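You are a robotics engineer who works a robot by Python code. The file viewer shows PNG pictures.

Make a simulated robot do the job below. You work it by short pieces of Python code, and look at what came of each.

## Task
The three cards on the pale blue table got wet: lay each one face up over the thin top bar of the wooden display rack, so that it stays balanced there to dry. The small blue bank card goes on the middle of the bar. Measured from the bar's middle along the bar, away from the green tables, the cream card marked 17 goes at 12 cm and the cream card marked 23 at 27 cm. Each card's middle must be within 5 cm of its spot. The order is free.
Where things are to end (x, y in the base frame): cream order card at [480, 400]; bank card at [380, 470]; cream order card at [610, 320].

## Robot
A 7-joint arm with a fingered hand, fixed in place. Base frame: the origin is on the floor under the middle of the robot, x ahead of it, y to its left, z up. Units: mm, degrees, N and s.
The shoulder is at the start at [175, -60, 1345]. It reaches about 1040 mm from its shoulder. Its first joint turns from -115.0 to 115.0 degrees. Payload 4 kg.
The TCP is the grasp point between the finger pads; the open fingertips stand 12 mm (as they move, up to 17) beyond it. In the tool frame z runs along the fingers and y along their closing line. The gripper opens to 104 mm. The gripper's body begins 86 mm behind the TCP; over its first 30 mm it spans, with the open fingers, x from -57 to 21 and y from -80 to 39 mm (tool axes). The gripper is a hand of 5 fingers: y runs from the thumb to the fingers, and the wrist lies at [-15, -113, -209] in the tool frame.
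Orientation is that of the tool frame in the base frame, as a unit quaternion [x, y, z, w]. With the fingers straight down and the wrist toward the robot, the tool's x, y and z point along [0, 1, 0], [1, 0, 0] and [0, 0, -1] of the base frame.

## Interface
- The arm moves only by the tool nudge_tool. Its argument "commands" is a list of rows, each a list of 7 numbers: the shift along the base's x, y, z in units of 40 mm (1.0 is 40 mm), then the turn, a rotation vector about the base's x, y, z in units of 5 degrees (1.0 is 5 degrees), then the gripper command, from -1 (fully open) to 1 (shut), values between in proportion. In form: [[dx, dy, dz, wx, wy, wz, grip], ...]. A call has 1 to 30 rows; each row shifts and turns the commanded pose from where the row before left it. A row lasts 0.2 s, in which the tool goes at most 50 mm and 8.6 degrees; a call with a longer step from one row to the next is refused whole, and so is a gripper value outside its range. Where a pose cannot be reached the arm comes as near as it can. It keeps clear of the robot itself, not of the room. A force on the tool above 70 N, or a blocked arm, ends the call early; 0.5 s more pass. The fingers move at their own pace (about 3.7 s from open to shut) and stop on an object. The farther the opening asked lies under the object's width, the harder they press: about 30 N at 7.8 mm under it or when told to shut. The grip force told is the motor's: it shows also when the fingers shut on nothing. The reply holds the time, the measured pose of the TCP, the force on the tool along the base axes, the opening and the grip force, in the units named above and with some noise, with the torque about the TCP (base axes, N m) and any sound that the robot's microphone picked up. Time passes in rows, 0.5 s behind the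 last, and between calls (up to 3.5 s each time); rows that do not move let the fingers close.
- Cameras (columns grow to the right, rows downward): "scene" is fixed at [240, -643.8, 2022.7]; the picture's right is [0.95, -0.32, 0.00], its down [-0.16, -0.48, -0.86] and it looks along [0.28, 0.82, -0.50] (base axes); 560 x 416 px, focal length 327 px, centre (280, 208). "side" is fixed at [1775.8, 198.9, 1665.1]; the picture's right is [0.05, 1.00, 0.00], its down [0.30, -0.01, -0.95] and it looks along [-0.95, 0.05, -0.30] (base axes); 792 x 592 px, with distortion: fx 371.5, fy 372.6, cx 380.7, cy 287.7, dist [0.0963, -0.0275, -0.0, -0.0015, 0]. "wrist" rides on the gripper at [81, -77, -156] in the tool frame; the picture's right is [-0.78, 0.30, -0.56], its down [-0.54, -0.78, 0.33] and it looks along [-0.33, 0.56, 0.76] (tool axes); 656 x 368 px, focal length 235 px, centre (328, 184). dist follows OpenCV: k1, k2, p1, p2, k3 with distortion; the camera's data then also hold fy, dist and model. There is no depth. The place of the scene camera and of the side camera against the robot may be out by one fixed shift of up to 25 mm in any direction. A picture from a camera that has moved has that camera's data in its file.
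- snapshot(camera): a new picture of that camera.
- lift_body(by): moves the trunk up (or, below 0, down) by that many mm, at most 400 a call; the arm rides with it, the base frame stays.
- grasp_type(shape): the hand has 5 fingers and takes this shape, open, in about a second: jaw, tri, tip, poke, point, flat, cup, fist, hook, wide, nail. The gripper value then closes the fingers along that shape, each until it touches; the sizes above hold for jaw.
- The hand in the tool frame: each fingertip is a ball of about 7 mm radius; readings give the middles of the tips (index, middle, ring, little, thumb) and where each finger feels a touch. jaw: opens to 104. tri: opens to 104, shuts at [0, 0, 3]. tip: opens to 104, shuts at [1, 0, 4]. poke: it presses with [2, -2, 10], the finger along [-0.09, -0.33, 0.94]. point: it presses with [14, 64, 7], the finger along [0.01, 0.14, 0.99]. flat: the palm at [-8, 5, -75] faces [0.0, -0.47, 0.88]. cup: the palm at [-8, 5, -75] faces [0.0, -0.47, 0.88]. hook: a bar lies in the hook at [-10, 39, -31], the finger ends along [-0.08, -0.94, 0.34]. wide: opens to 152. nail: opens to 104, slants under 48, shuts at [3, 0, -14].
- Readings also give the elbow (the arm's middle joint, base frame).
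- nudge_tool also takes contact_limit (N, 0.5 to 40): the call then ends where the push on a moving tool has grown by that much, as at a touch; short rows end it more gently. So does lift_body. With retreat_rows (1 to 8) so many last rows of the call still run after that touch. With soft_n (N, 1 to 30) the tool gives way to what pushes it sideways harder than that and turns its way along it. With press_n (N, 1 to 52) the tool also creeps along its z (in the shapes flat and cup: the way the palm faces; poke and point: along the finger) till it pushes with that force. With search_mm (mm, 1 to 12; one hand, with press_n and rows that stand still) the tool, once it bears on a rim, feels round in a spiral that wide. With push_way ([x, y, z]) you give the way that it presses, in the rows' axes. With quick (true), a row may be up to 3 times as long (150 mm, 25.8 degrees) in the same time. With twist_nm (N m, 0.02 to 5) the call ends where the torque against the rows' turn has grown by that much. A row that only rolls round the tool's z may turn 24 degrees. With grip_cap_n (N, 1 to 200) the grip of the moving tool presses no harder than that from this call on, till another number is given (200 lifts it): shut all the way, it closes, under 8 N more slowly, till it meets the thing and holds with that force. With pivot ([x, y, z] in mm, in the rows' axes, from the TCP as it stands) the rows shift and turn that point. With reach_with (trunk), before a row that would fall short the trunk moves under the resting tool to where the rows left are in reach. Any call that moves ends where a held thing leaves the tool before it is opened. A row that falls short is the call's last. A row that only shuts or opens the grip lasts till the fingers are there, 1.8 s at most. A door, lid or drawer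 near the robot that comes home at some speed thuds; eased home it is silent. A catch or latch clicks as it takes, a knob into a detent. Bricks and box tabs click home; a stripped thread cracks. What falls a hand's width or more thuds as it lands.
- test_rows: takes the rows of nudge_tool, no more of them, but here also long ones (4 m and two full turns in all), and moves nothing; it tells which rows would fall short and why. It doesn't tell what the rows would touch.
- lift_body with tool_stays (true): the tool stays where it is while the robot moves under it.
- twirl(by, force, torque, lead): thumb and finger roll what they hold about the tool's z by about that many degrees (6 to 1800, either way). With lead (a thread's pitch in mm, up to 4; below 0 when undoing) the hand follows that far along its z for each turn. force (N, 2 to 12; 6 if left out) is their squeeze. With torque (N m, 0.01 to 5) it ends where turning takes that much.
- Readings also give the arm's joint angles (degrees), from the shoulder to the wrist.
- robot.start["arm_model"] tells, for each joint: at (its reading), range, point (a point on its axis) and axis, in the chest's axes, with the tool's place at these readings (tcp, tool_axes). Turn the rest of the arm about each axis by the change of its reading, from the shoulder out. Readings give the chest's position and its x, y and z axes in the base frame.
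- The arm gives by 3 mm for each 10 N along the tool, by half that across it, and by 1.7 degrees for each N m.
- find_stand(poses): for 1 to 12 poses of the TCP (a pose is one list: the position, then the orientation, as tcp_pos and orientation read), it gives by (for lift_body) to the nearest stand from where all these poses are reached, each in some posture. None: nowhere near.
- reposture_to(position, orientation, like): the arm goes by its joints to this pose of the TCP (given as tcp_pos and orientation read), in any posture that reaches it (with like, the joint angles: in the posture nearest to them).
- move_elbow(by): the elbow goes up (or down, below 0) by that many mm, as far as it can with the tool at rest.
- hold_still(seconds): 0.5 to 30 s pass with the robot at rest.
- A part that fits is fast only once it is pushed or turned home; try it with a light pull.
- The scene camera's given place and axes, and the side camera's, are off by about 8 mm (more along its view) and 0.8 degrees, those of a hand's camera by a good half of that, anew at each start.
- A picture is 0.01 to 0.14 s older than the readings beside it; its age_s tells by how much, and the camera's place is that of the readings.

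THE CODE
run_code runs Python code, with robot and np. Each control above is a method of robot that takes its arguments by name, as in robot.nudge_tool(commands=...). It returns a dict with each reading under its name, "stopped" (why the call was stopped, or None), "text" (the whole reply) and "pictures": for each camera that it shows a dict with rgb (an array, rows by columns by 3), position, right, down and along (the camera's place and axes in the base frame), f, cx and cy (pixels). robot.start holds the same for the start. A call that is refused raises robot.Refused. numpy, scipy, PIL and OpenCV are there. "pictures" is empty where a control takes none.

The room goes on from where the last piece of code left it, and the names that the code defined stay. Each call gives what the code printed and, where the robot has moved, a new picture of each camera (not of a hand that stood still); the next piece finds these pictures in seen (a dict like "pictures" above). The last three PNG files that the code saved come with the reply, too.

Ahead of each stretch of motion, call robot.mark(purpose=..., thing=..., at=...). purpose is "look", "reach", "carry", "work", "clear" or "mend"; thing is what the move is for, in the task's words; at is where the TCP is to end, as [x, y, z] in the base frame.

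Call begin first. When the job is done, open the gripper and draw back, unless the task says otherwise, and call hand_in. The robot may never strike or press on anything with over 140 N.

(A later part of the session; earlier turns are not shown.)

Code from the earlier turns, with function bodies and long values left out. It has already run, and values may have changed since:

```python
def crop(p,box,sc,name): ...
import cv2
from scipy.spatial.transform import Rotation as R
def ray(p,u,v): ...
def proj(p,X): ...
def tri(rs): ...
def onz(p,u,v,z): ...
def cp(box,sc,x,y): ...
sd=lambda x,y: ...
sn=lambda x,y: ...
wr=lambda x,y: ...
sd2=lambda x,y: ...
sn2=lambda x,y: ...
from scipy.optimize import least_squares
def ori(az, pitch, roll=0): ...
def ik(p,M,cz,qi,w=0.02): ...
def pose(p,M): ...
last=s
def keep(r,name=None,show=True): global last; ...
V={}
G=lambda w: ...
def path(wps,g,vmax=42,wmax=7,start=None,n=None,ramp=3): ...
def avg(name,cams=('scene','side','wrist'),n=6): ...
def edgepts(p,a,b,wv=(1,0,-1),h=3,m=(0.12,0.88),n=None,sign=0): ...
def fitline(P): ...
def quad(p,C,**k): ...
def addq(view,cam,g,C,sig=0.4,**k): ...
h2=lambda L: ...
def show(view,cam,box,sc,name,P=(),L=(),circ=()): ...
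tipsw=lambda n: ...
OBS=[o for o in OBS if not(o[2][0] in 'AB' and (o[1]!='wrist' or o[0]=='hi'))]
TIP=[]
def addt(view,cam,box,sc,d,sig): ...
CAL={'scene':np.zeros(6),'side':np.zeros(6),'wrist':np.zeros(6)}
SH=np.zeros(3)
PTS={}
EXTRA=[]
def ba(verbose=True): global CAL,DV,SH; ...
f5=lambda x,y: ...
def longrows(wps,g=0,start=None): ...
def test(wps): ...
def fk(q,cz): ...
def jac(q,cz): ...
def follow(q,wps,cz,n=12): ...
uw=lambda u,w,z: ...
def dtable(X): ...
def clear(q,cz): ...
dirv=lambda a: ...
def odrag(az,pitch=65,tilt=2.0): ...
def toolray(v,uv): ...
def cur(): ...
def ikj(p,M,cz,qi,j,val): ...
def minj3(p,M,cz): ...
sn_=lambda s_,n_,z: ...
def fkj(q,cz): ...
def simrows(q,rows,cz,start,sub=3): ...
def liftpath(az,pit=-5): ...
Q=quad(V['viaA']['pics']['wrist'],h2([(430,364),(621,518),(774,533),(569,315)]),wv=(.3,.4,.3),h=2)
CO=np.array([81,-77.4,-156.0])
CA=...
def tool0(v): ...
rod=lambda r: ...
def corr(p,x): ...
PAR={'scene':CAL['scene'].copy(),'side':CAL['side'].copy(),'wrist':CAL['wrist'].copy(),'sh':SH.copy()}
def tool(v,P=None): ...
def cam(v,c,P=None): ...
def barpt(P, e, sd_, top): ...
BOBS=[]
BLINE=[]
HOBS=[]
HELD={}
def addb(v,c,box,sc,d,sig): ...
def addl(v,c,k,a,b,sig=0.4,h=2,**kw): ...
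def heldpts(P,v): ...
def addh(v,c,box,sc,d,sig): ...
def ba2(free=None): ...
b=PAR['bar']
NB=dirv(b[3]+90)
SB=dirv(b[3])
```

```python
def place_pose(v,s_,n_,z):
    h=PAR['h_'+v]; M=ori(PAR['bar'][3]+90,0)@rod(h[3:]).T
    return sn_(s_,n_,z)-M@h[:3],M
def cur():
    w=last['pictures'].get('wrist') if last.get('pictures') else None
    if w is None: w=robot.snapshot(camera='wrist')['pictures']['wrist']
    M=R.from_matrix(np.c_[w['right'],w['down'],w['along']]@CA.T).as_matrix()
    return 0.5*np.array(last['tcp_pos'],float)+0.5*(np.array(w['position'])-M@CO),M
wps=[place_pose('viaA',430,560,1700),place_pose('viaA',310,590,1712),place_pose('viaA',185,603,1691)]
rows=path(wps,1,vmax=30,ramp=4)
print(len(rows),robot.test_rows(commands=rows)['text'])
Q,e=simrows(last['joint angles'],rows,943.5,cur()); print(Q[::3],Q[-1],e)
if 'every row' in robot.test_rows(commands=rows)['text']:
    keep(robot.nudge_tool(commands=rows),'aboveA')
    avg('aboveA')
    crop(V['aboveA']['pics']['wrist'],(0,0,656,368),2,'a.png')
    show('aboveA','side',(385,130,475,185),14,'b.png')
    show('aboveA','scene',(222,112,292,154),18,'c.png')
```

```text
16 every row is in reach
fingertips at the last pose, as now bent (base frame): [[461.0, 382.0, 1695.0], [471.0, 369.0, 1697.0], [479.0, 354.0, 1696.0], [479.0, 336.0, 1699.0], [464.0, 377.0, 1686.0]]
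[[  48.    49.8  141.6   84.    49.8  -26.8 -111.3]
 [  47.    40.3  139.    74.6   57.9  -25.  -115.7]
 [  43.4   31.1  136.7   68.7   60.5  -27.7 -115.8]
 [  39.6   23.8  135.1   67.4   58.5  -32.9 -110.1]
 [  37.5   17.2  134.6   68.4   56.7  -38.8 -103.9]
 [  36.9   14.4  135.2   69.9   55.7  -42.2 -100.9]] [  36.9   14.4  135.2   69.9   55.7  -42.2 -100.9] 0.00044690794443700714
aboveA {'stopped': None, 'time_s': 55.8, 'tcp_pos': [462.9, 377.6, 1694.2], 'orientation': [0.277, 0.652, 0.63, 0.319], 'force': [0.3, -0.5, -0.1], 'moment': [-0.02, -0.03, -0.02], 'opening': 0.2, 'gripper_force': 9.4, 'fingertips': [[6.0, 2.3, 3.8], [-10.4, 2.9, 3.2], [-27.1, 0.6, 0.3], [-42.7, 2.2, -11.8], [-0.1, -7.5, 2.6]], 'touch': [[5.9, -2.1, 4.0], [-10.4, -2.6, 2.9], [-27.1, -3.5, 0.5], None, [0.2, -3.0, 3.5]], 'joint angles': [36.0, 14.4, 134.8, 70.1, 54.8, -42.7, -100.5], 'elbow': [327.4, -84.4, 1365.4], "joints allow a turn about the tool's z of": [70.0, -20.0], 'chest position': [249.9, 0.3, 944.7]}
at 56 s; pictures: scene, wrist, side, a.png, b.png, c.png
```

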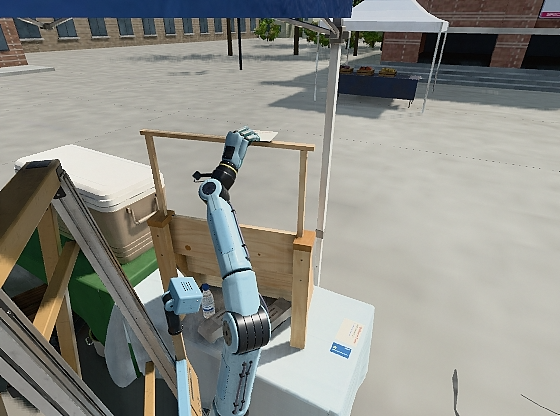

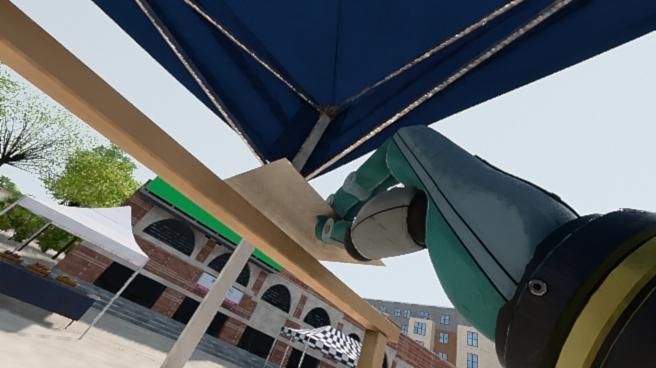

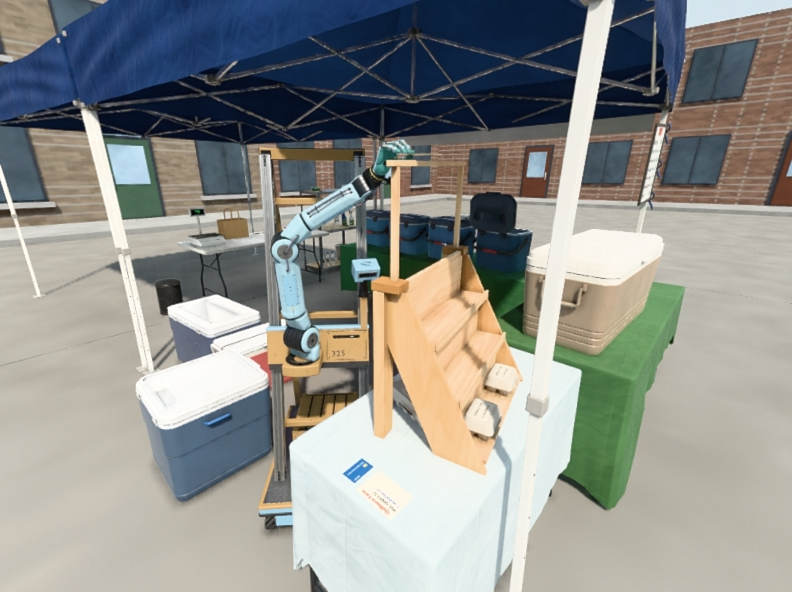

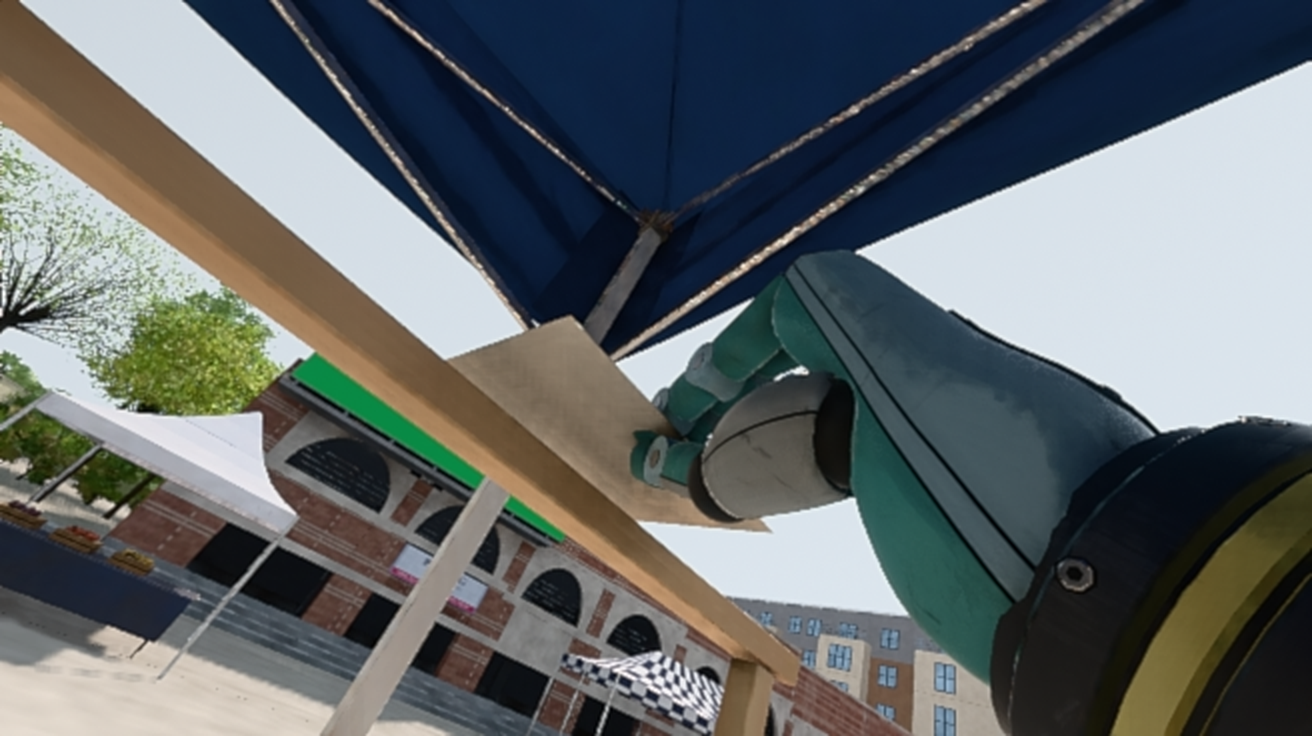

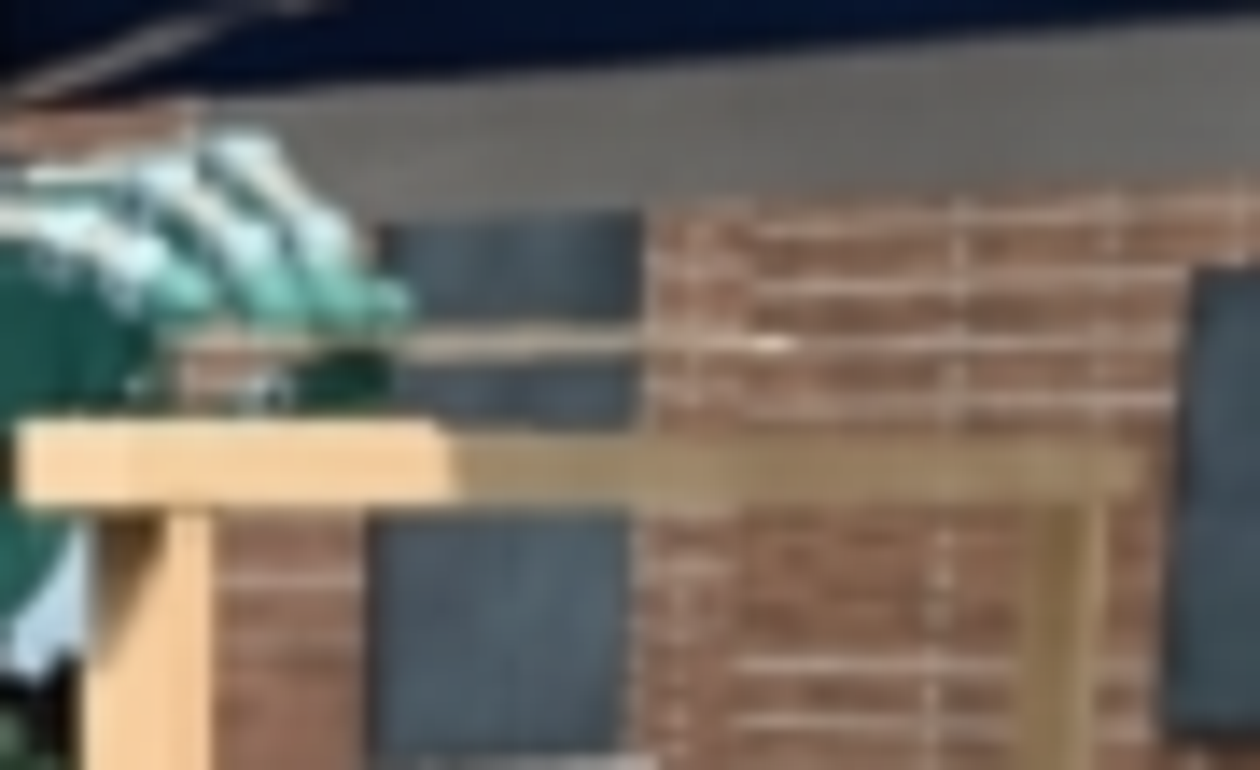

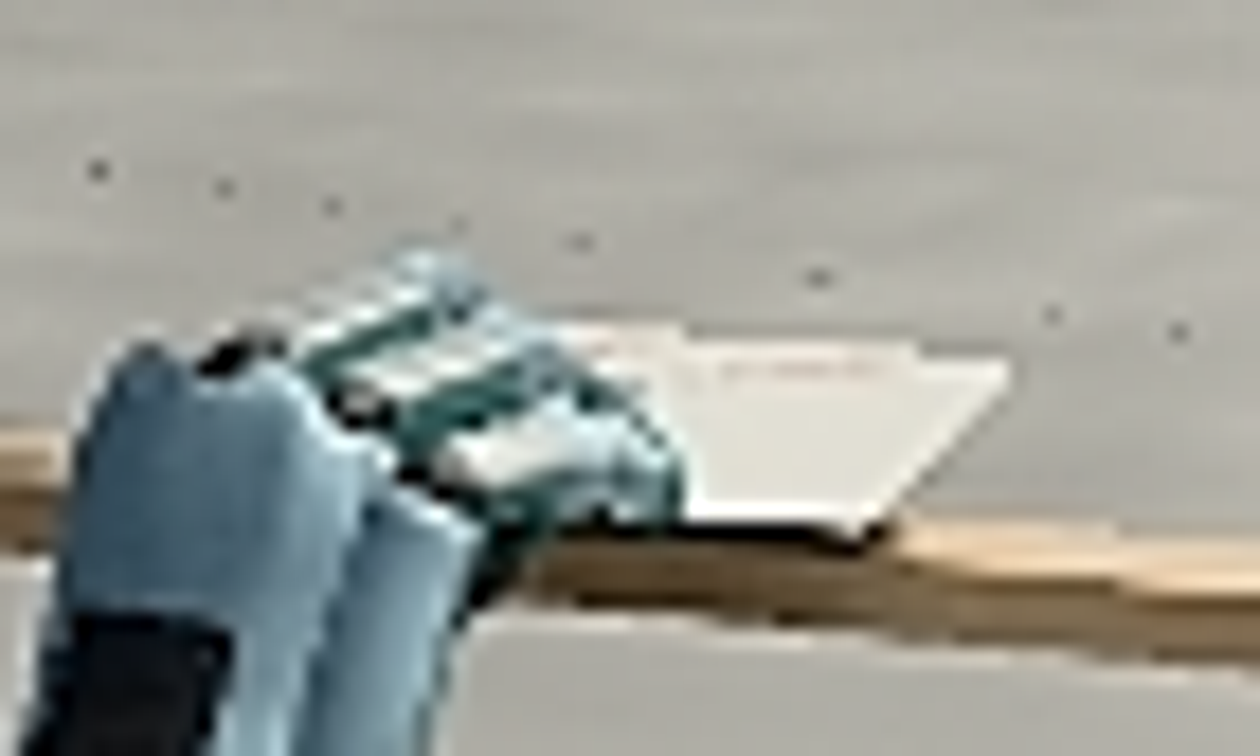

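```python
def heldcorners(v,guess,segs):
    # guess: 4 corners (px); segs: per edge list of (t0,t1) visible spans
    p=V[v]['pics']['wrist'];C=np.array(guess,float);ls=[]
    for i in range(4):
        if not segs[i]: ls.append(None);continue
        E=np.vstack([edgepts(p,C[i],C[(i+1)%4],wv=(1,0,-1) if len(m)>2 else (.3,.4,.3),h=2.5,m=m[:2],n=12) for m in segs[i]]); ls.append(fitline(E))
    out={}
    for i in range(4):
        if ls[i] is not None and ls[i-1] is not None: x=np.cross(ls[i-1],ls[i]); out[i+1]=x[:2]/x[2]
    return out,ls
addl('aboveA','wrist',(-1,1),*h2([(45,18),(425,343)]))
addl('aboveA','wrist',(-1,1),*h2([(660,541),(720,591)]))
addl('aboveA','wrist',(1,0),*h2([(70,175),(165,243)]))
addl('aboveA','wrist',(1,0),*h2([(325,360),(470,467)]),wv=(1,-1,0))
HELD['aboveA']=dict(size=(140,100),touch=(2.3,-2.6,3.5)); PAR['h_aboveA']=PAR['h_viaA'].copy()
EXTRA.append(lambda P,C:(P['h_aboveA']-P['h_viaA'])/[.3,.6,.3,1,.3,1])
addh('aboveA','wrist',(0,0),2,{3:(773,532),4:(571,315)},0.5)
addh('aboveA','side',(385,130),14,{3:(168,341),1:(798,345)},0.6)
addh('aboveA','scene',(222,112),18,{2:(1024,364),3:(858,533)},0.5)
ba2()
def rel(v):
    p,M=tool(v); X=p+heldpts(PAR,v)@M.T; b=PAR['bar']; n=dirv(b[3]+90); s_=dirv(b[3])
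    print('corners s',(X-b[:3])@s_,'n',(X-b[:3])@n,'z',X[:,2]-b[2],'centre',X.mean(0),'off n',((X.mean(0)-b[:3])@n).round(1),'dv',PAR['dv_'+v]); return X
XA=rel('aboveA')
b=PAR['bar']; NB=dirv(b[3]+90);SB=dirv(b[3]); print(b[:3]@SB,b[:3]@NB,[round(np.array([*t,0])@NB,1) for t in((380,470),(480,400),(610,320))])
def over(v,c,box,sc,name,X=None):
    sv=V[v]['pics'][c]; V[v]['pics'][c]=cam(v,c)
    L=[[barpt(PAR,e,*k) for e in np.linspace(-0.1 if c=='wrist' else -1,1,12)] for k in((-1,1),(-1,0),(1,0))]+[[barpt(PAR,1,*k) for k in((-1,1),(-1,0),(1,0),(1,1),(-1,1))]]
    if X is not None: L.append(list(X)+[X[0]])
    show(v,c,box,sc,name,L=L); V[v]['pics'][c]=sv
over('aboveA','wrist',(190,140,430,368),5,'a.png',XA)
```

```text
aboveA wrist (-1, 1) line rms 0.04 shift [-1.9, -0.3]
aboveA wrist (-1, 1) line rms 0.07 shift [-0.6, -1.0]
aboveA wrist (1, 0) line rms 0.1 shift [1.3, 0.8]
aboveA wrist (1, 0) line rms 0.02 shift [0.0, 0.6]
rms 0.64 [(('hi', 'wrist', 'A2'), 2.4), (('pushA1', 'wrist', 'B1'), 2.9), (('start', 'wrist', 4), 2.8), (('overA', 'side', 2), 2.3)]
scene [-1.02, 0.49, -3.51, 0.53, 0.07, -0.52] +- [4.2 3.9 5.  0.1 0.2 0.1]
side [2.94, 1.27, 1.65, -0.73, 0.22, 0.08] +- [4.4 3.9 4.8 0.1 0.2 0.1]
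wrist [-2.21, 7.5, 1.32, -0.05, -0.31, -0.1] +- [0.5 0.5 0.7 0.1 0.1 0.1]
sh [-9.35, 11.68, -6.81] +- [4.6 4.9 4.1]
bar [389.23, 470.95, 1671.35, -32.97, 641.1, 22.41, 15.29] +- [1.6 1.5 0.8 0.2 3.  1.2 0.5]
h_viaA [7.97, -2.12, 34.9, -0.99, 16.72, 3.59] +- [0.5 0.3 0.7 0.2 0.2 0.2]
h_aboveA [8.01, -2.0, 34.95, -0.76, 16.87, 3.19] +- [0.5 0.5 0.7 0.5 0.3 0.3]
corners s [ 45.6 185.6 185.5  45.5] n [ 46.9  46.7 -53.3 -53.1] z [18.9 20.4 20.3 18.9] centre [ 484.4  405.4 1691. ] off n -3.2 dv [ 0.1  0.  -0.3 -0.  -0.  -0. ]
70.23272961596565 606.9255298894906 [np.float64(601.1), np.float64(596.8), np.float64(600.4)]
at 56 s; pictures: a.png
```

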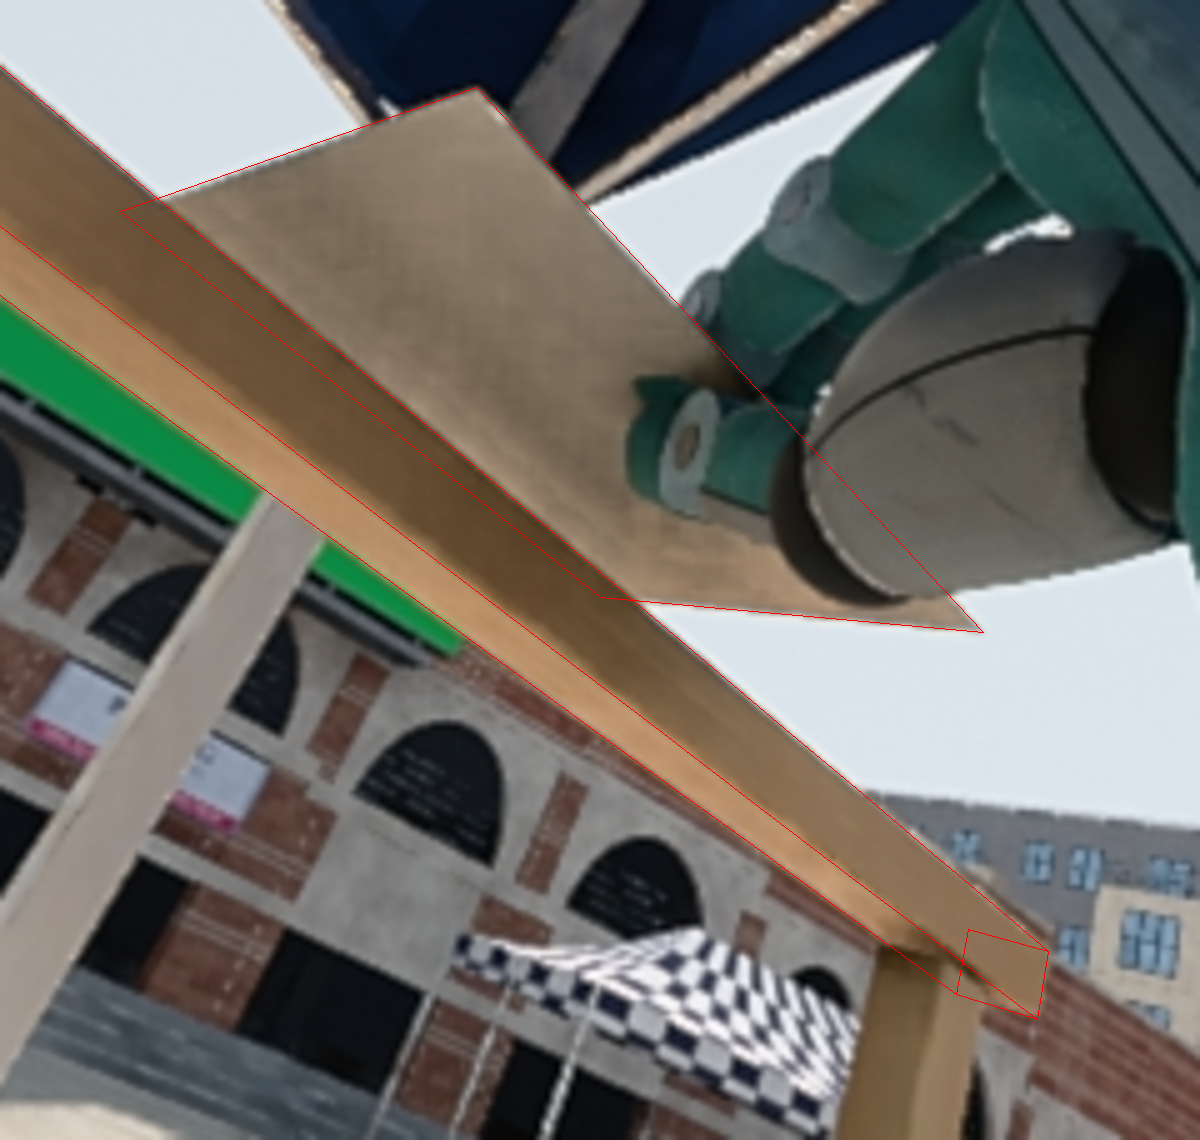

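```python
nb=PAR['bar'][:3]@NB; zb=PAR['bar'][2]
tg=place_pose('aboveA',186,nb-1,zb+1.8)
rows=path([tg],1,vmax=5,ramp=3,start=tool('aboveA'))
keep(robot.nudge_tool(commands=rows),'lowA')
avg('lowA')
p,M=tool('lowA'); X=p+heldpts(PAR,'aboveA')@M.T
over('lowA','wrist',(190,100,430,330),5,'a.png',X)
show('lowA','side',(385,130,475,185),14,'b.png')
show('lowA','scene',(222,112,292,154),18,'c.png')
print(X[:,2]-zb,X.mean(0)@NB-nb)
```

```text
lowA {'stopped': None, 'time_s': 57.6, 'tcp_pos': [463.3, 375.7, 1676.3], 'orientation': [0.28, 0.652, 0.63, 0.316], 'force': [0.1, 1.4, 0.0], 'moment': [0.01, 0.0, 0.02], 'opening': 0.2, 'gripper_force': 10.3, 'fingertips': [[6.0, 2.3, 3.8], [-10.4, 2.9, 3.2], [-27.1, 0.6, 0.3], [-42.7, 2.2, -11.8], [-0.1, -7.5, 2.6]], 'touch': [[5.3, -2.2, 3.7], [-11.2, -3.3, 3.1], [-26.0, -3.7, -0.5], None, [-0.3, -3.1, 3.5]], 'joint angles': [36.3, 16.3, 136.5, 74.5, 51.6, -45.6, -97.9], 'elbow': [335.8, -93.8, 1359.7], "joints allow a turn about the tool's z of": [80.0, -30.0], 'chest position': [249.9, 0.3, 944.7]}
[1.6 1.8 2.1 1.8] -3.6981135787467565
at 58 s; pictures: scene, wrist, side, a.png, b.png, c.png
```

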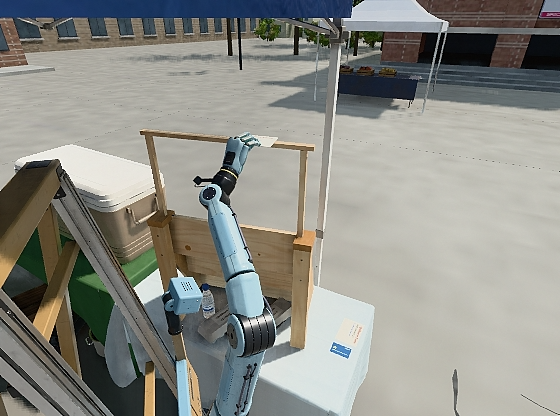

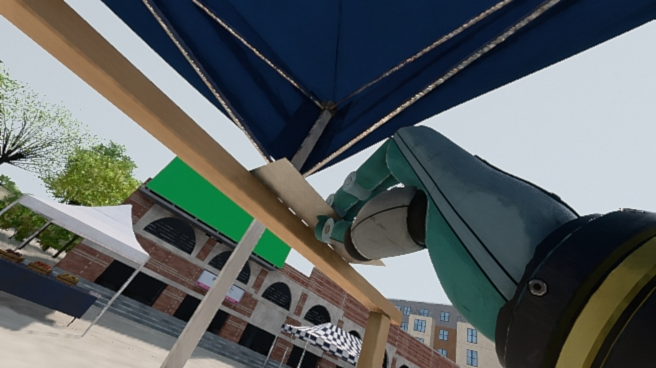

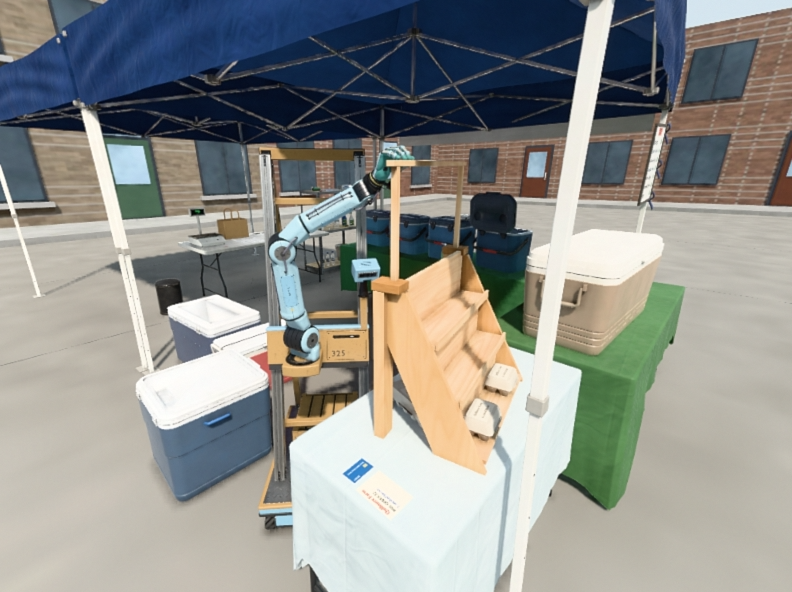

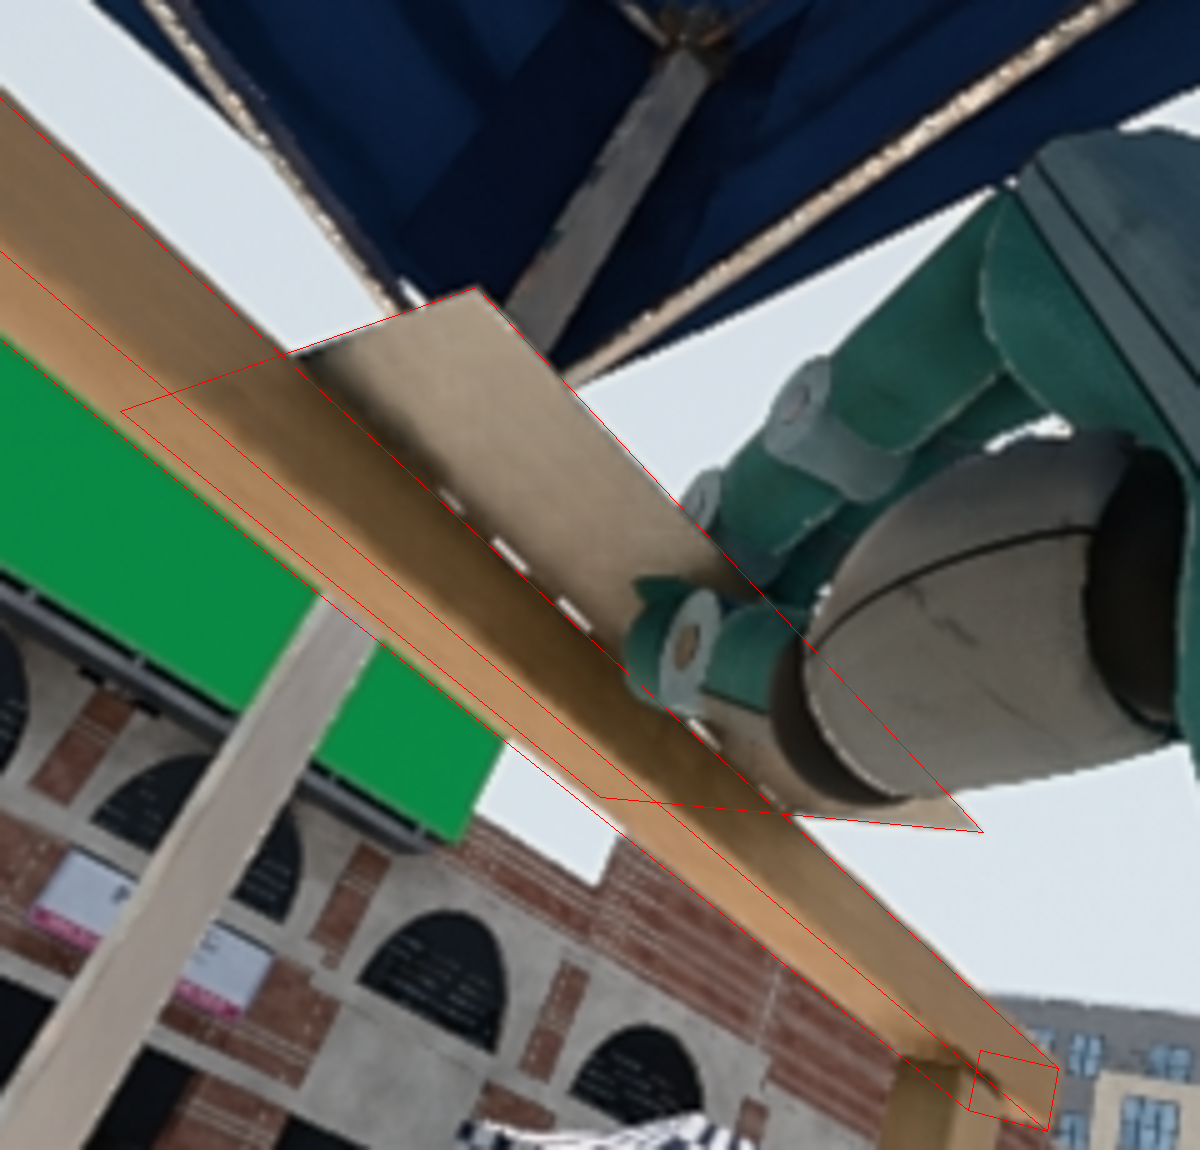

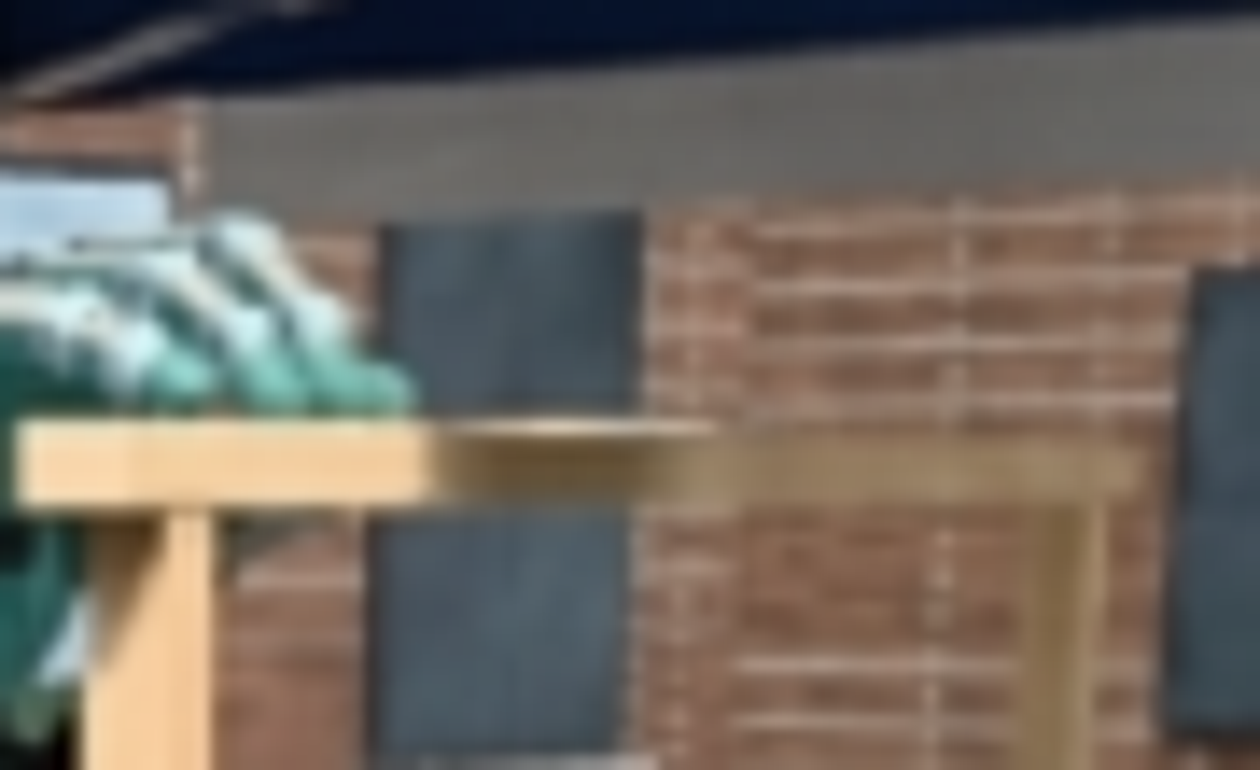

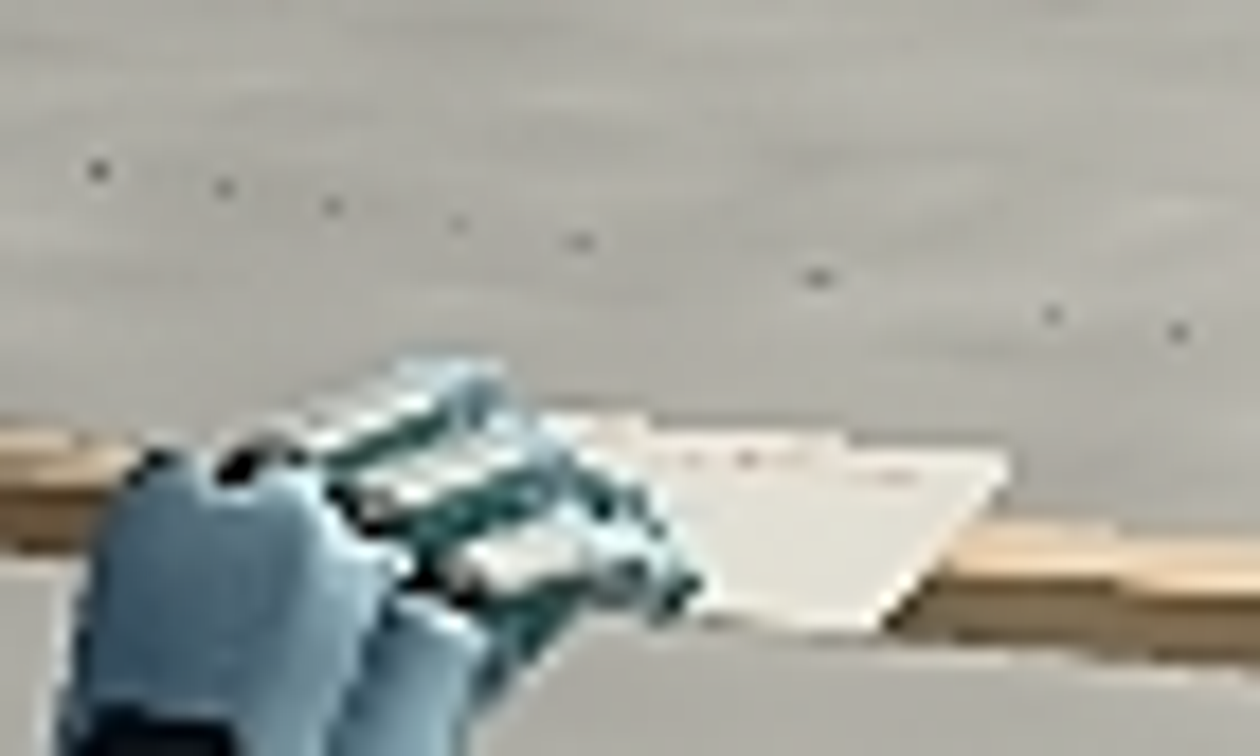

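```python
def barlines(v,spans):
    c=cam(v,'wrist')
    for k,u0,u1,wv in spans:
        a,b=proj(c,[barpt(PAR,0.2,*k),barpt(PAR,1,*k)]); f=lambda u:a+(b-a)*(u-a[0])/(b[0]-a[0])
        addl(v,'wrist',k,f(u0),f(u1),wv=wv,h=3)
g_=(.3,.4,.3)
barlines('lowA',[((-1,1),75,240,g_),((-1,1),355,382,g_),((1,0),10,165,g_),((1,0),180,248,(1,-1,0))])
HELD['lowA']=dict(size=(140,100),touch=(2.3,-2.6,3.5)); PAR['h_lowA']=PAR['h_aboveA'].copy()
EXTRA.append(lambda P,C:(P['h_lowA']-P['h_aboveA'])/[.2,.3,.2,.4,.2,.3])
cmd=tg[0]-tool('aboveA')[0]
EXTRA.append(lambda P,C,cmd=cmd:(tool('lowA',P)[0]-tool('aboveA',P)[0]-cmd)/0.7)
addh('lowA','wrist',(190,100),5,{3:(984,832),4:(477,287)},0.5)
addh('lowA','scene',(222,112),18,{2:(1020,458),3:(868,636)},0.5)
addb('lowA','wrist',(190,100),5,{(1,-1,1):(1061,1067),(1,-1,0):(1050,1132)},0.7)
ba2()
XA=rel('lowA')
```

```text
lowA wrist (-1, 1) line rms 0.06 shift [2.3, 1.5]
lowA wrist (-1, 1) line rms 0.11 shift [0.8, 0.8]
lowA wrist (1, 0) line rms 0.05 shift [2.3, 1.8]
lowA wrist (1, 0) line rms 0.02 shift [0.8, 0.6]
rms 0.63 [(('hi', 'wrist', 'A2'), 2.4), (('pushA1', 'wrist', 'B1'), 2.8), (('start', 'wrist', 4), 2.8), (('overA', 'side', 2), 2.3)]
scene [-0.95, 0.6, -3.99, 0.52, 0.07, -0.52] +- [4.2 3.9 5.  0.1 0.2 0.1]
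side [3.26, 1.22, 1.63, -0.74, 0.17, 0.06] +- [4.4 3.9 4.7 0.1 0.2 0.1]
wrist [-2.25, 7.56, 1.22, -0.04, -0.3, -0.11] +- [0.5 0.5 0.6 0.1 0.1 0.1]
sh [-9.32, 12.2, -6.58] +- [4.6 4.9 4.1]
bar [389.13, 470.72, 1671.62, -32.93, 640.85, 22.24, 15.49] +- [1.4 1.3 0.6 0.2 2.9 1.1 0.4]
h_viaA [7.98, -2.16, 34.88, -1.0, 16.7, 3.58] +- [0.4 0.3 0.7 0.2 0.2 0.2]
h_aboveA [8.03, -1.93, 34.91, -0.9, 16.86, 3.2] +- [0.5 0.4 0.7 0.5 0.2 0.3]
h_lowA [8.02, -1.93, 34.9, -0.93, 16.86, 3.23] +- [0.5 0.4 0.7 0.5 0.2 0.3]
corners s [ 46.5 186.4 186.1  46.1] n [ 47.6  47.1 -52.9 -52.4] z [1.4 1.6 1.6 1.3] centre [ 485.3  405.3 1673.1] off n -2.6 dv [ 0.4  0.9 -0.2 -0.  -0.  -0. ]
at 58 s; pictures: none, as the robot has not moved
```

```python
d=(2.0*NB+np.array([0,0,-1.2]))/2/40
keep(robot.nudge_tool(commands=[[*map(float,d),0,0,0,1]]*2),'setA')
robot.mark(purpose='clear',thing='cream card marked 17',at=[float(x) for x in cur()[0]-40*NB])
keep(robot.nudge_tool(commands=[[0,0,0,0,0,0,G(28)]]),'relA')
avg('relA')
over('relA','wrist',(190,100,430,330),5,'a.png')
show('relA','side',(385,130,475,185),14,'b.png')
show('relA','scene',(222,112,292,154),18,'c.png')
```

```text
setA {'stopped': None, 'time_s': 58.4, 'tcp_pos': [463.0, 378.4, 1674.7], 'orientation': [0.28, 0.652, 0.63, 0.316], 'force': [-0.6, -1.6, -0.3], 'moment': [0.02, 0.0, 0.02], 'opening': 0.2, 'gripper_force': 10.5, 'fingertips': [[6.0, 2.3, 3.8], [-10.4, 2.9, 3.2], [-27.8, 2.7, 0.2], [-42.7, 2.2, -11.8], [-0.1, -7.5, 2.6]], 'touch': [[6.2, -2.2, 3.9], [-10.6, -2.9, 3.2], [-28.0, -4.3, -0.4], None, [0.0, -2.8, 3.4]], 'joint angles': [36.2, 16.1, 136.0, 74.3, 51.6, -45.3, -97.5], 'elbow': [336.7, -91.5, 1360.1], "joints allow a turn about the tool's z of": [80.0, -30.0], 'chest position': [249.9, 0.2, 944.7]}
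relA {'stopped': None, 'time_s': 59.9, 'tcp_pos': [463.0, 378.4, 1674.6], 'orientation': [0.28, 0.652, 0.63, 0.316], 'force': [-0.6, 0.0, 0.4], 'mean force': [-0.13, -0.1, 0.07], 'moment': [0.03, 0.03, 0.01], 'opening': 28.1, 'gripper_force': 0.0, 'fingertips': [[5.7, 21.3, 3.5], [-11.2, 21.0, 4.3], [-27.3, 22.3, 0.1], [-43.3, 22.6, -11.3], [0.3, -23.2, 3.1]], 'joint angles': [36.2, 16.1, 136.0, 74.3, 51.6, -45.3, -97.5], 'elbow': [334.4, -90.7, 1361.0], "joints allow a turn about the tool's z of": [80.0, -30.0], 'chest position': [249.9, 0.3, 944.7]}
at 60 s; pictures: scene, wrist, side, a.png, b.png, c.png
```

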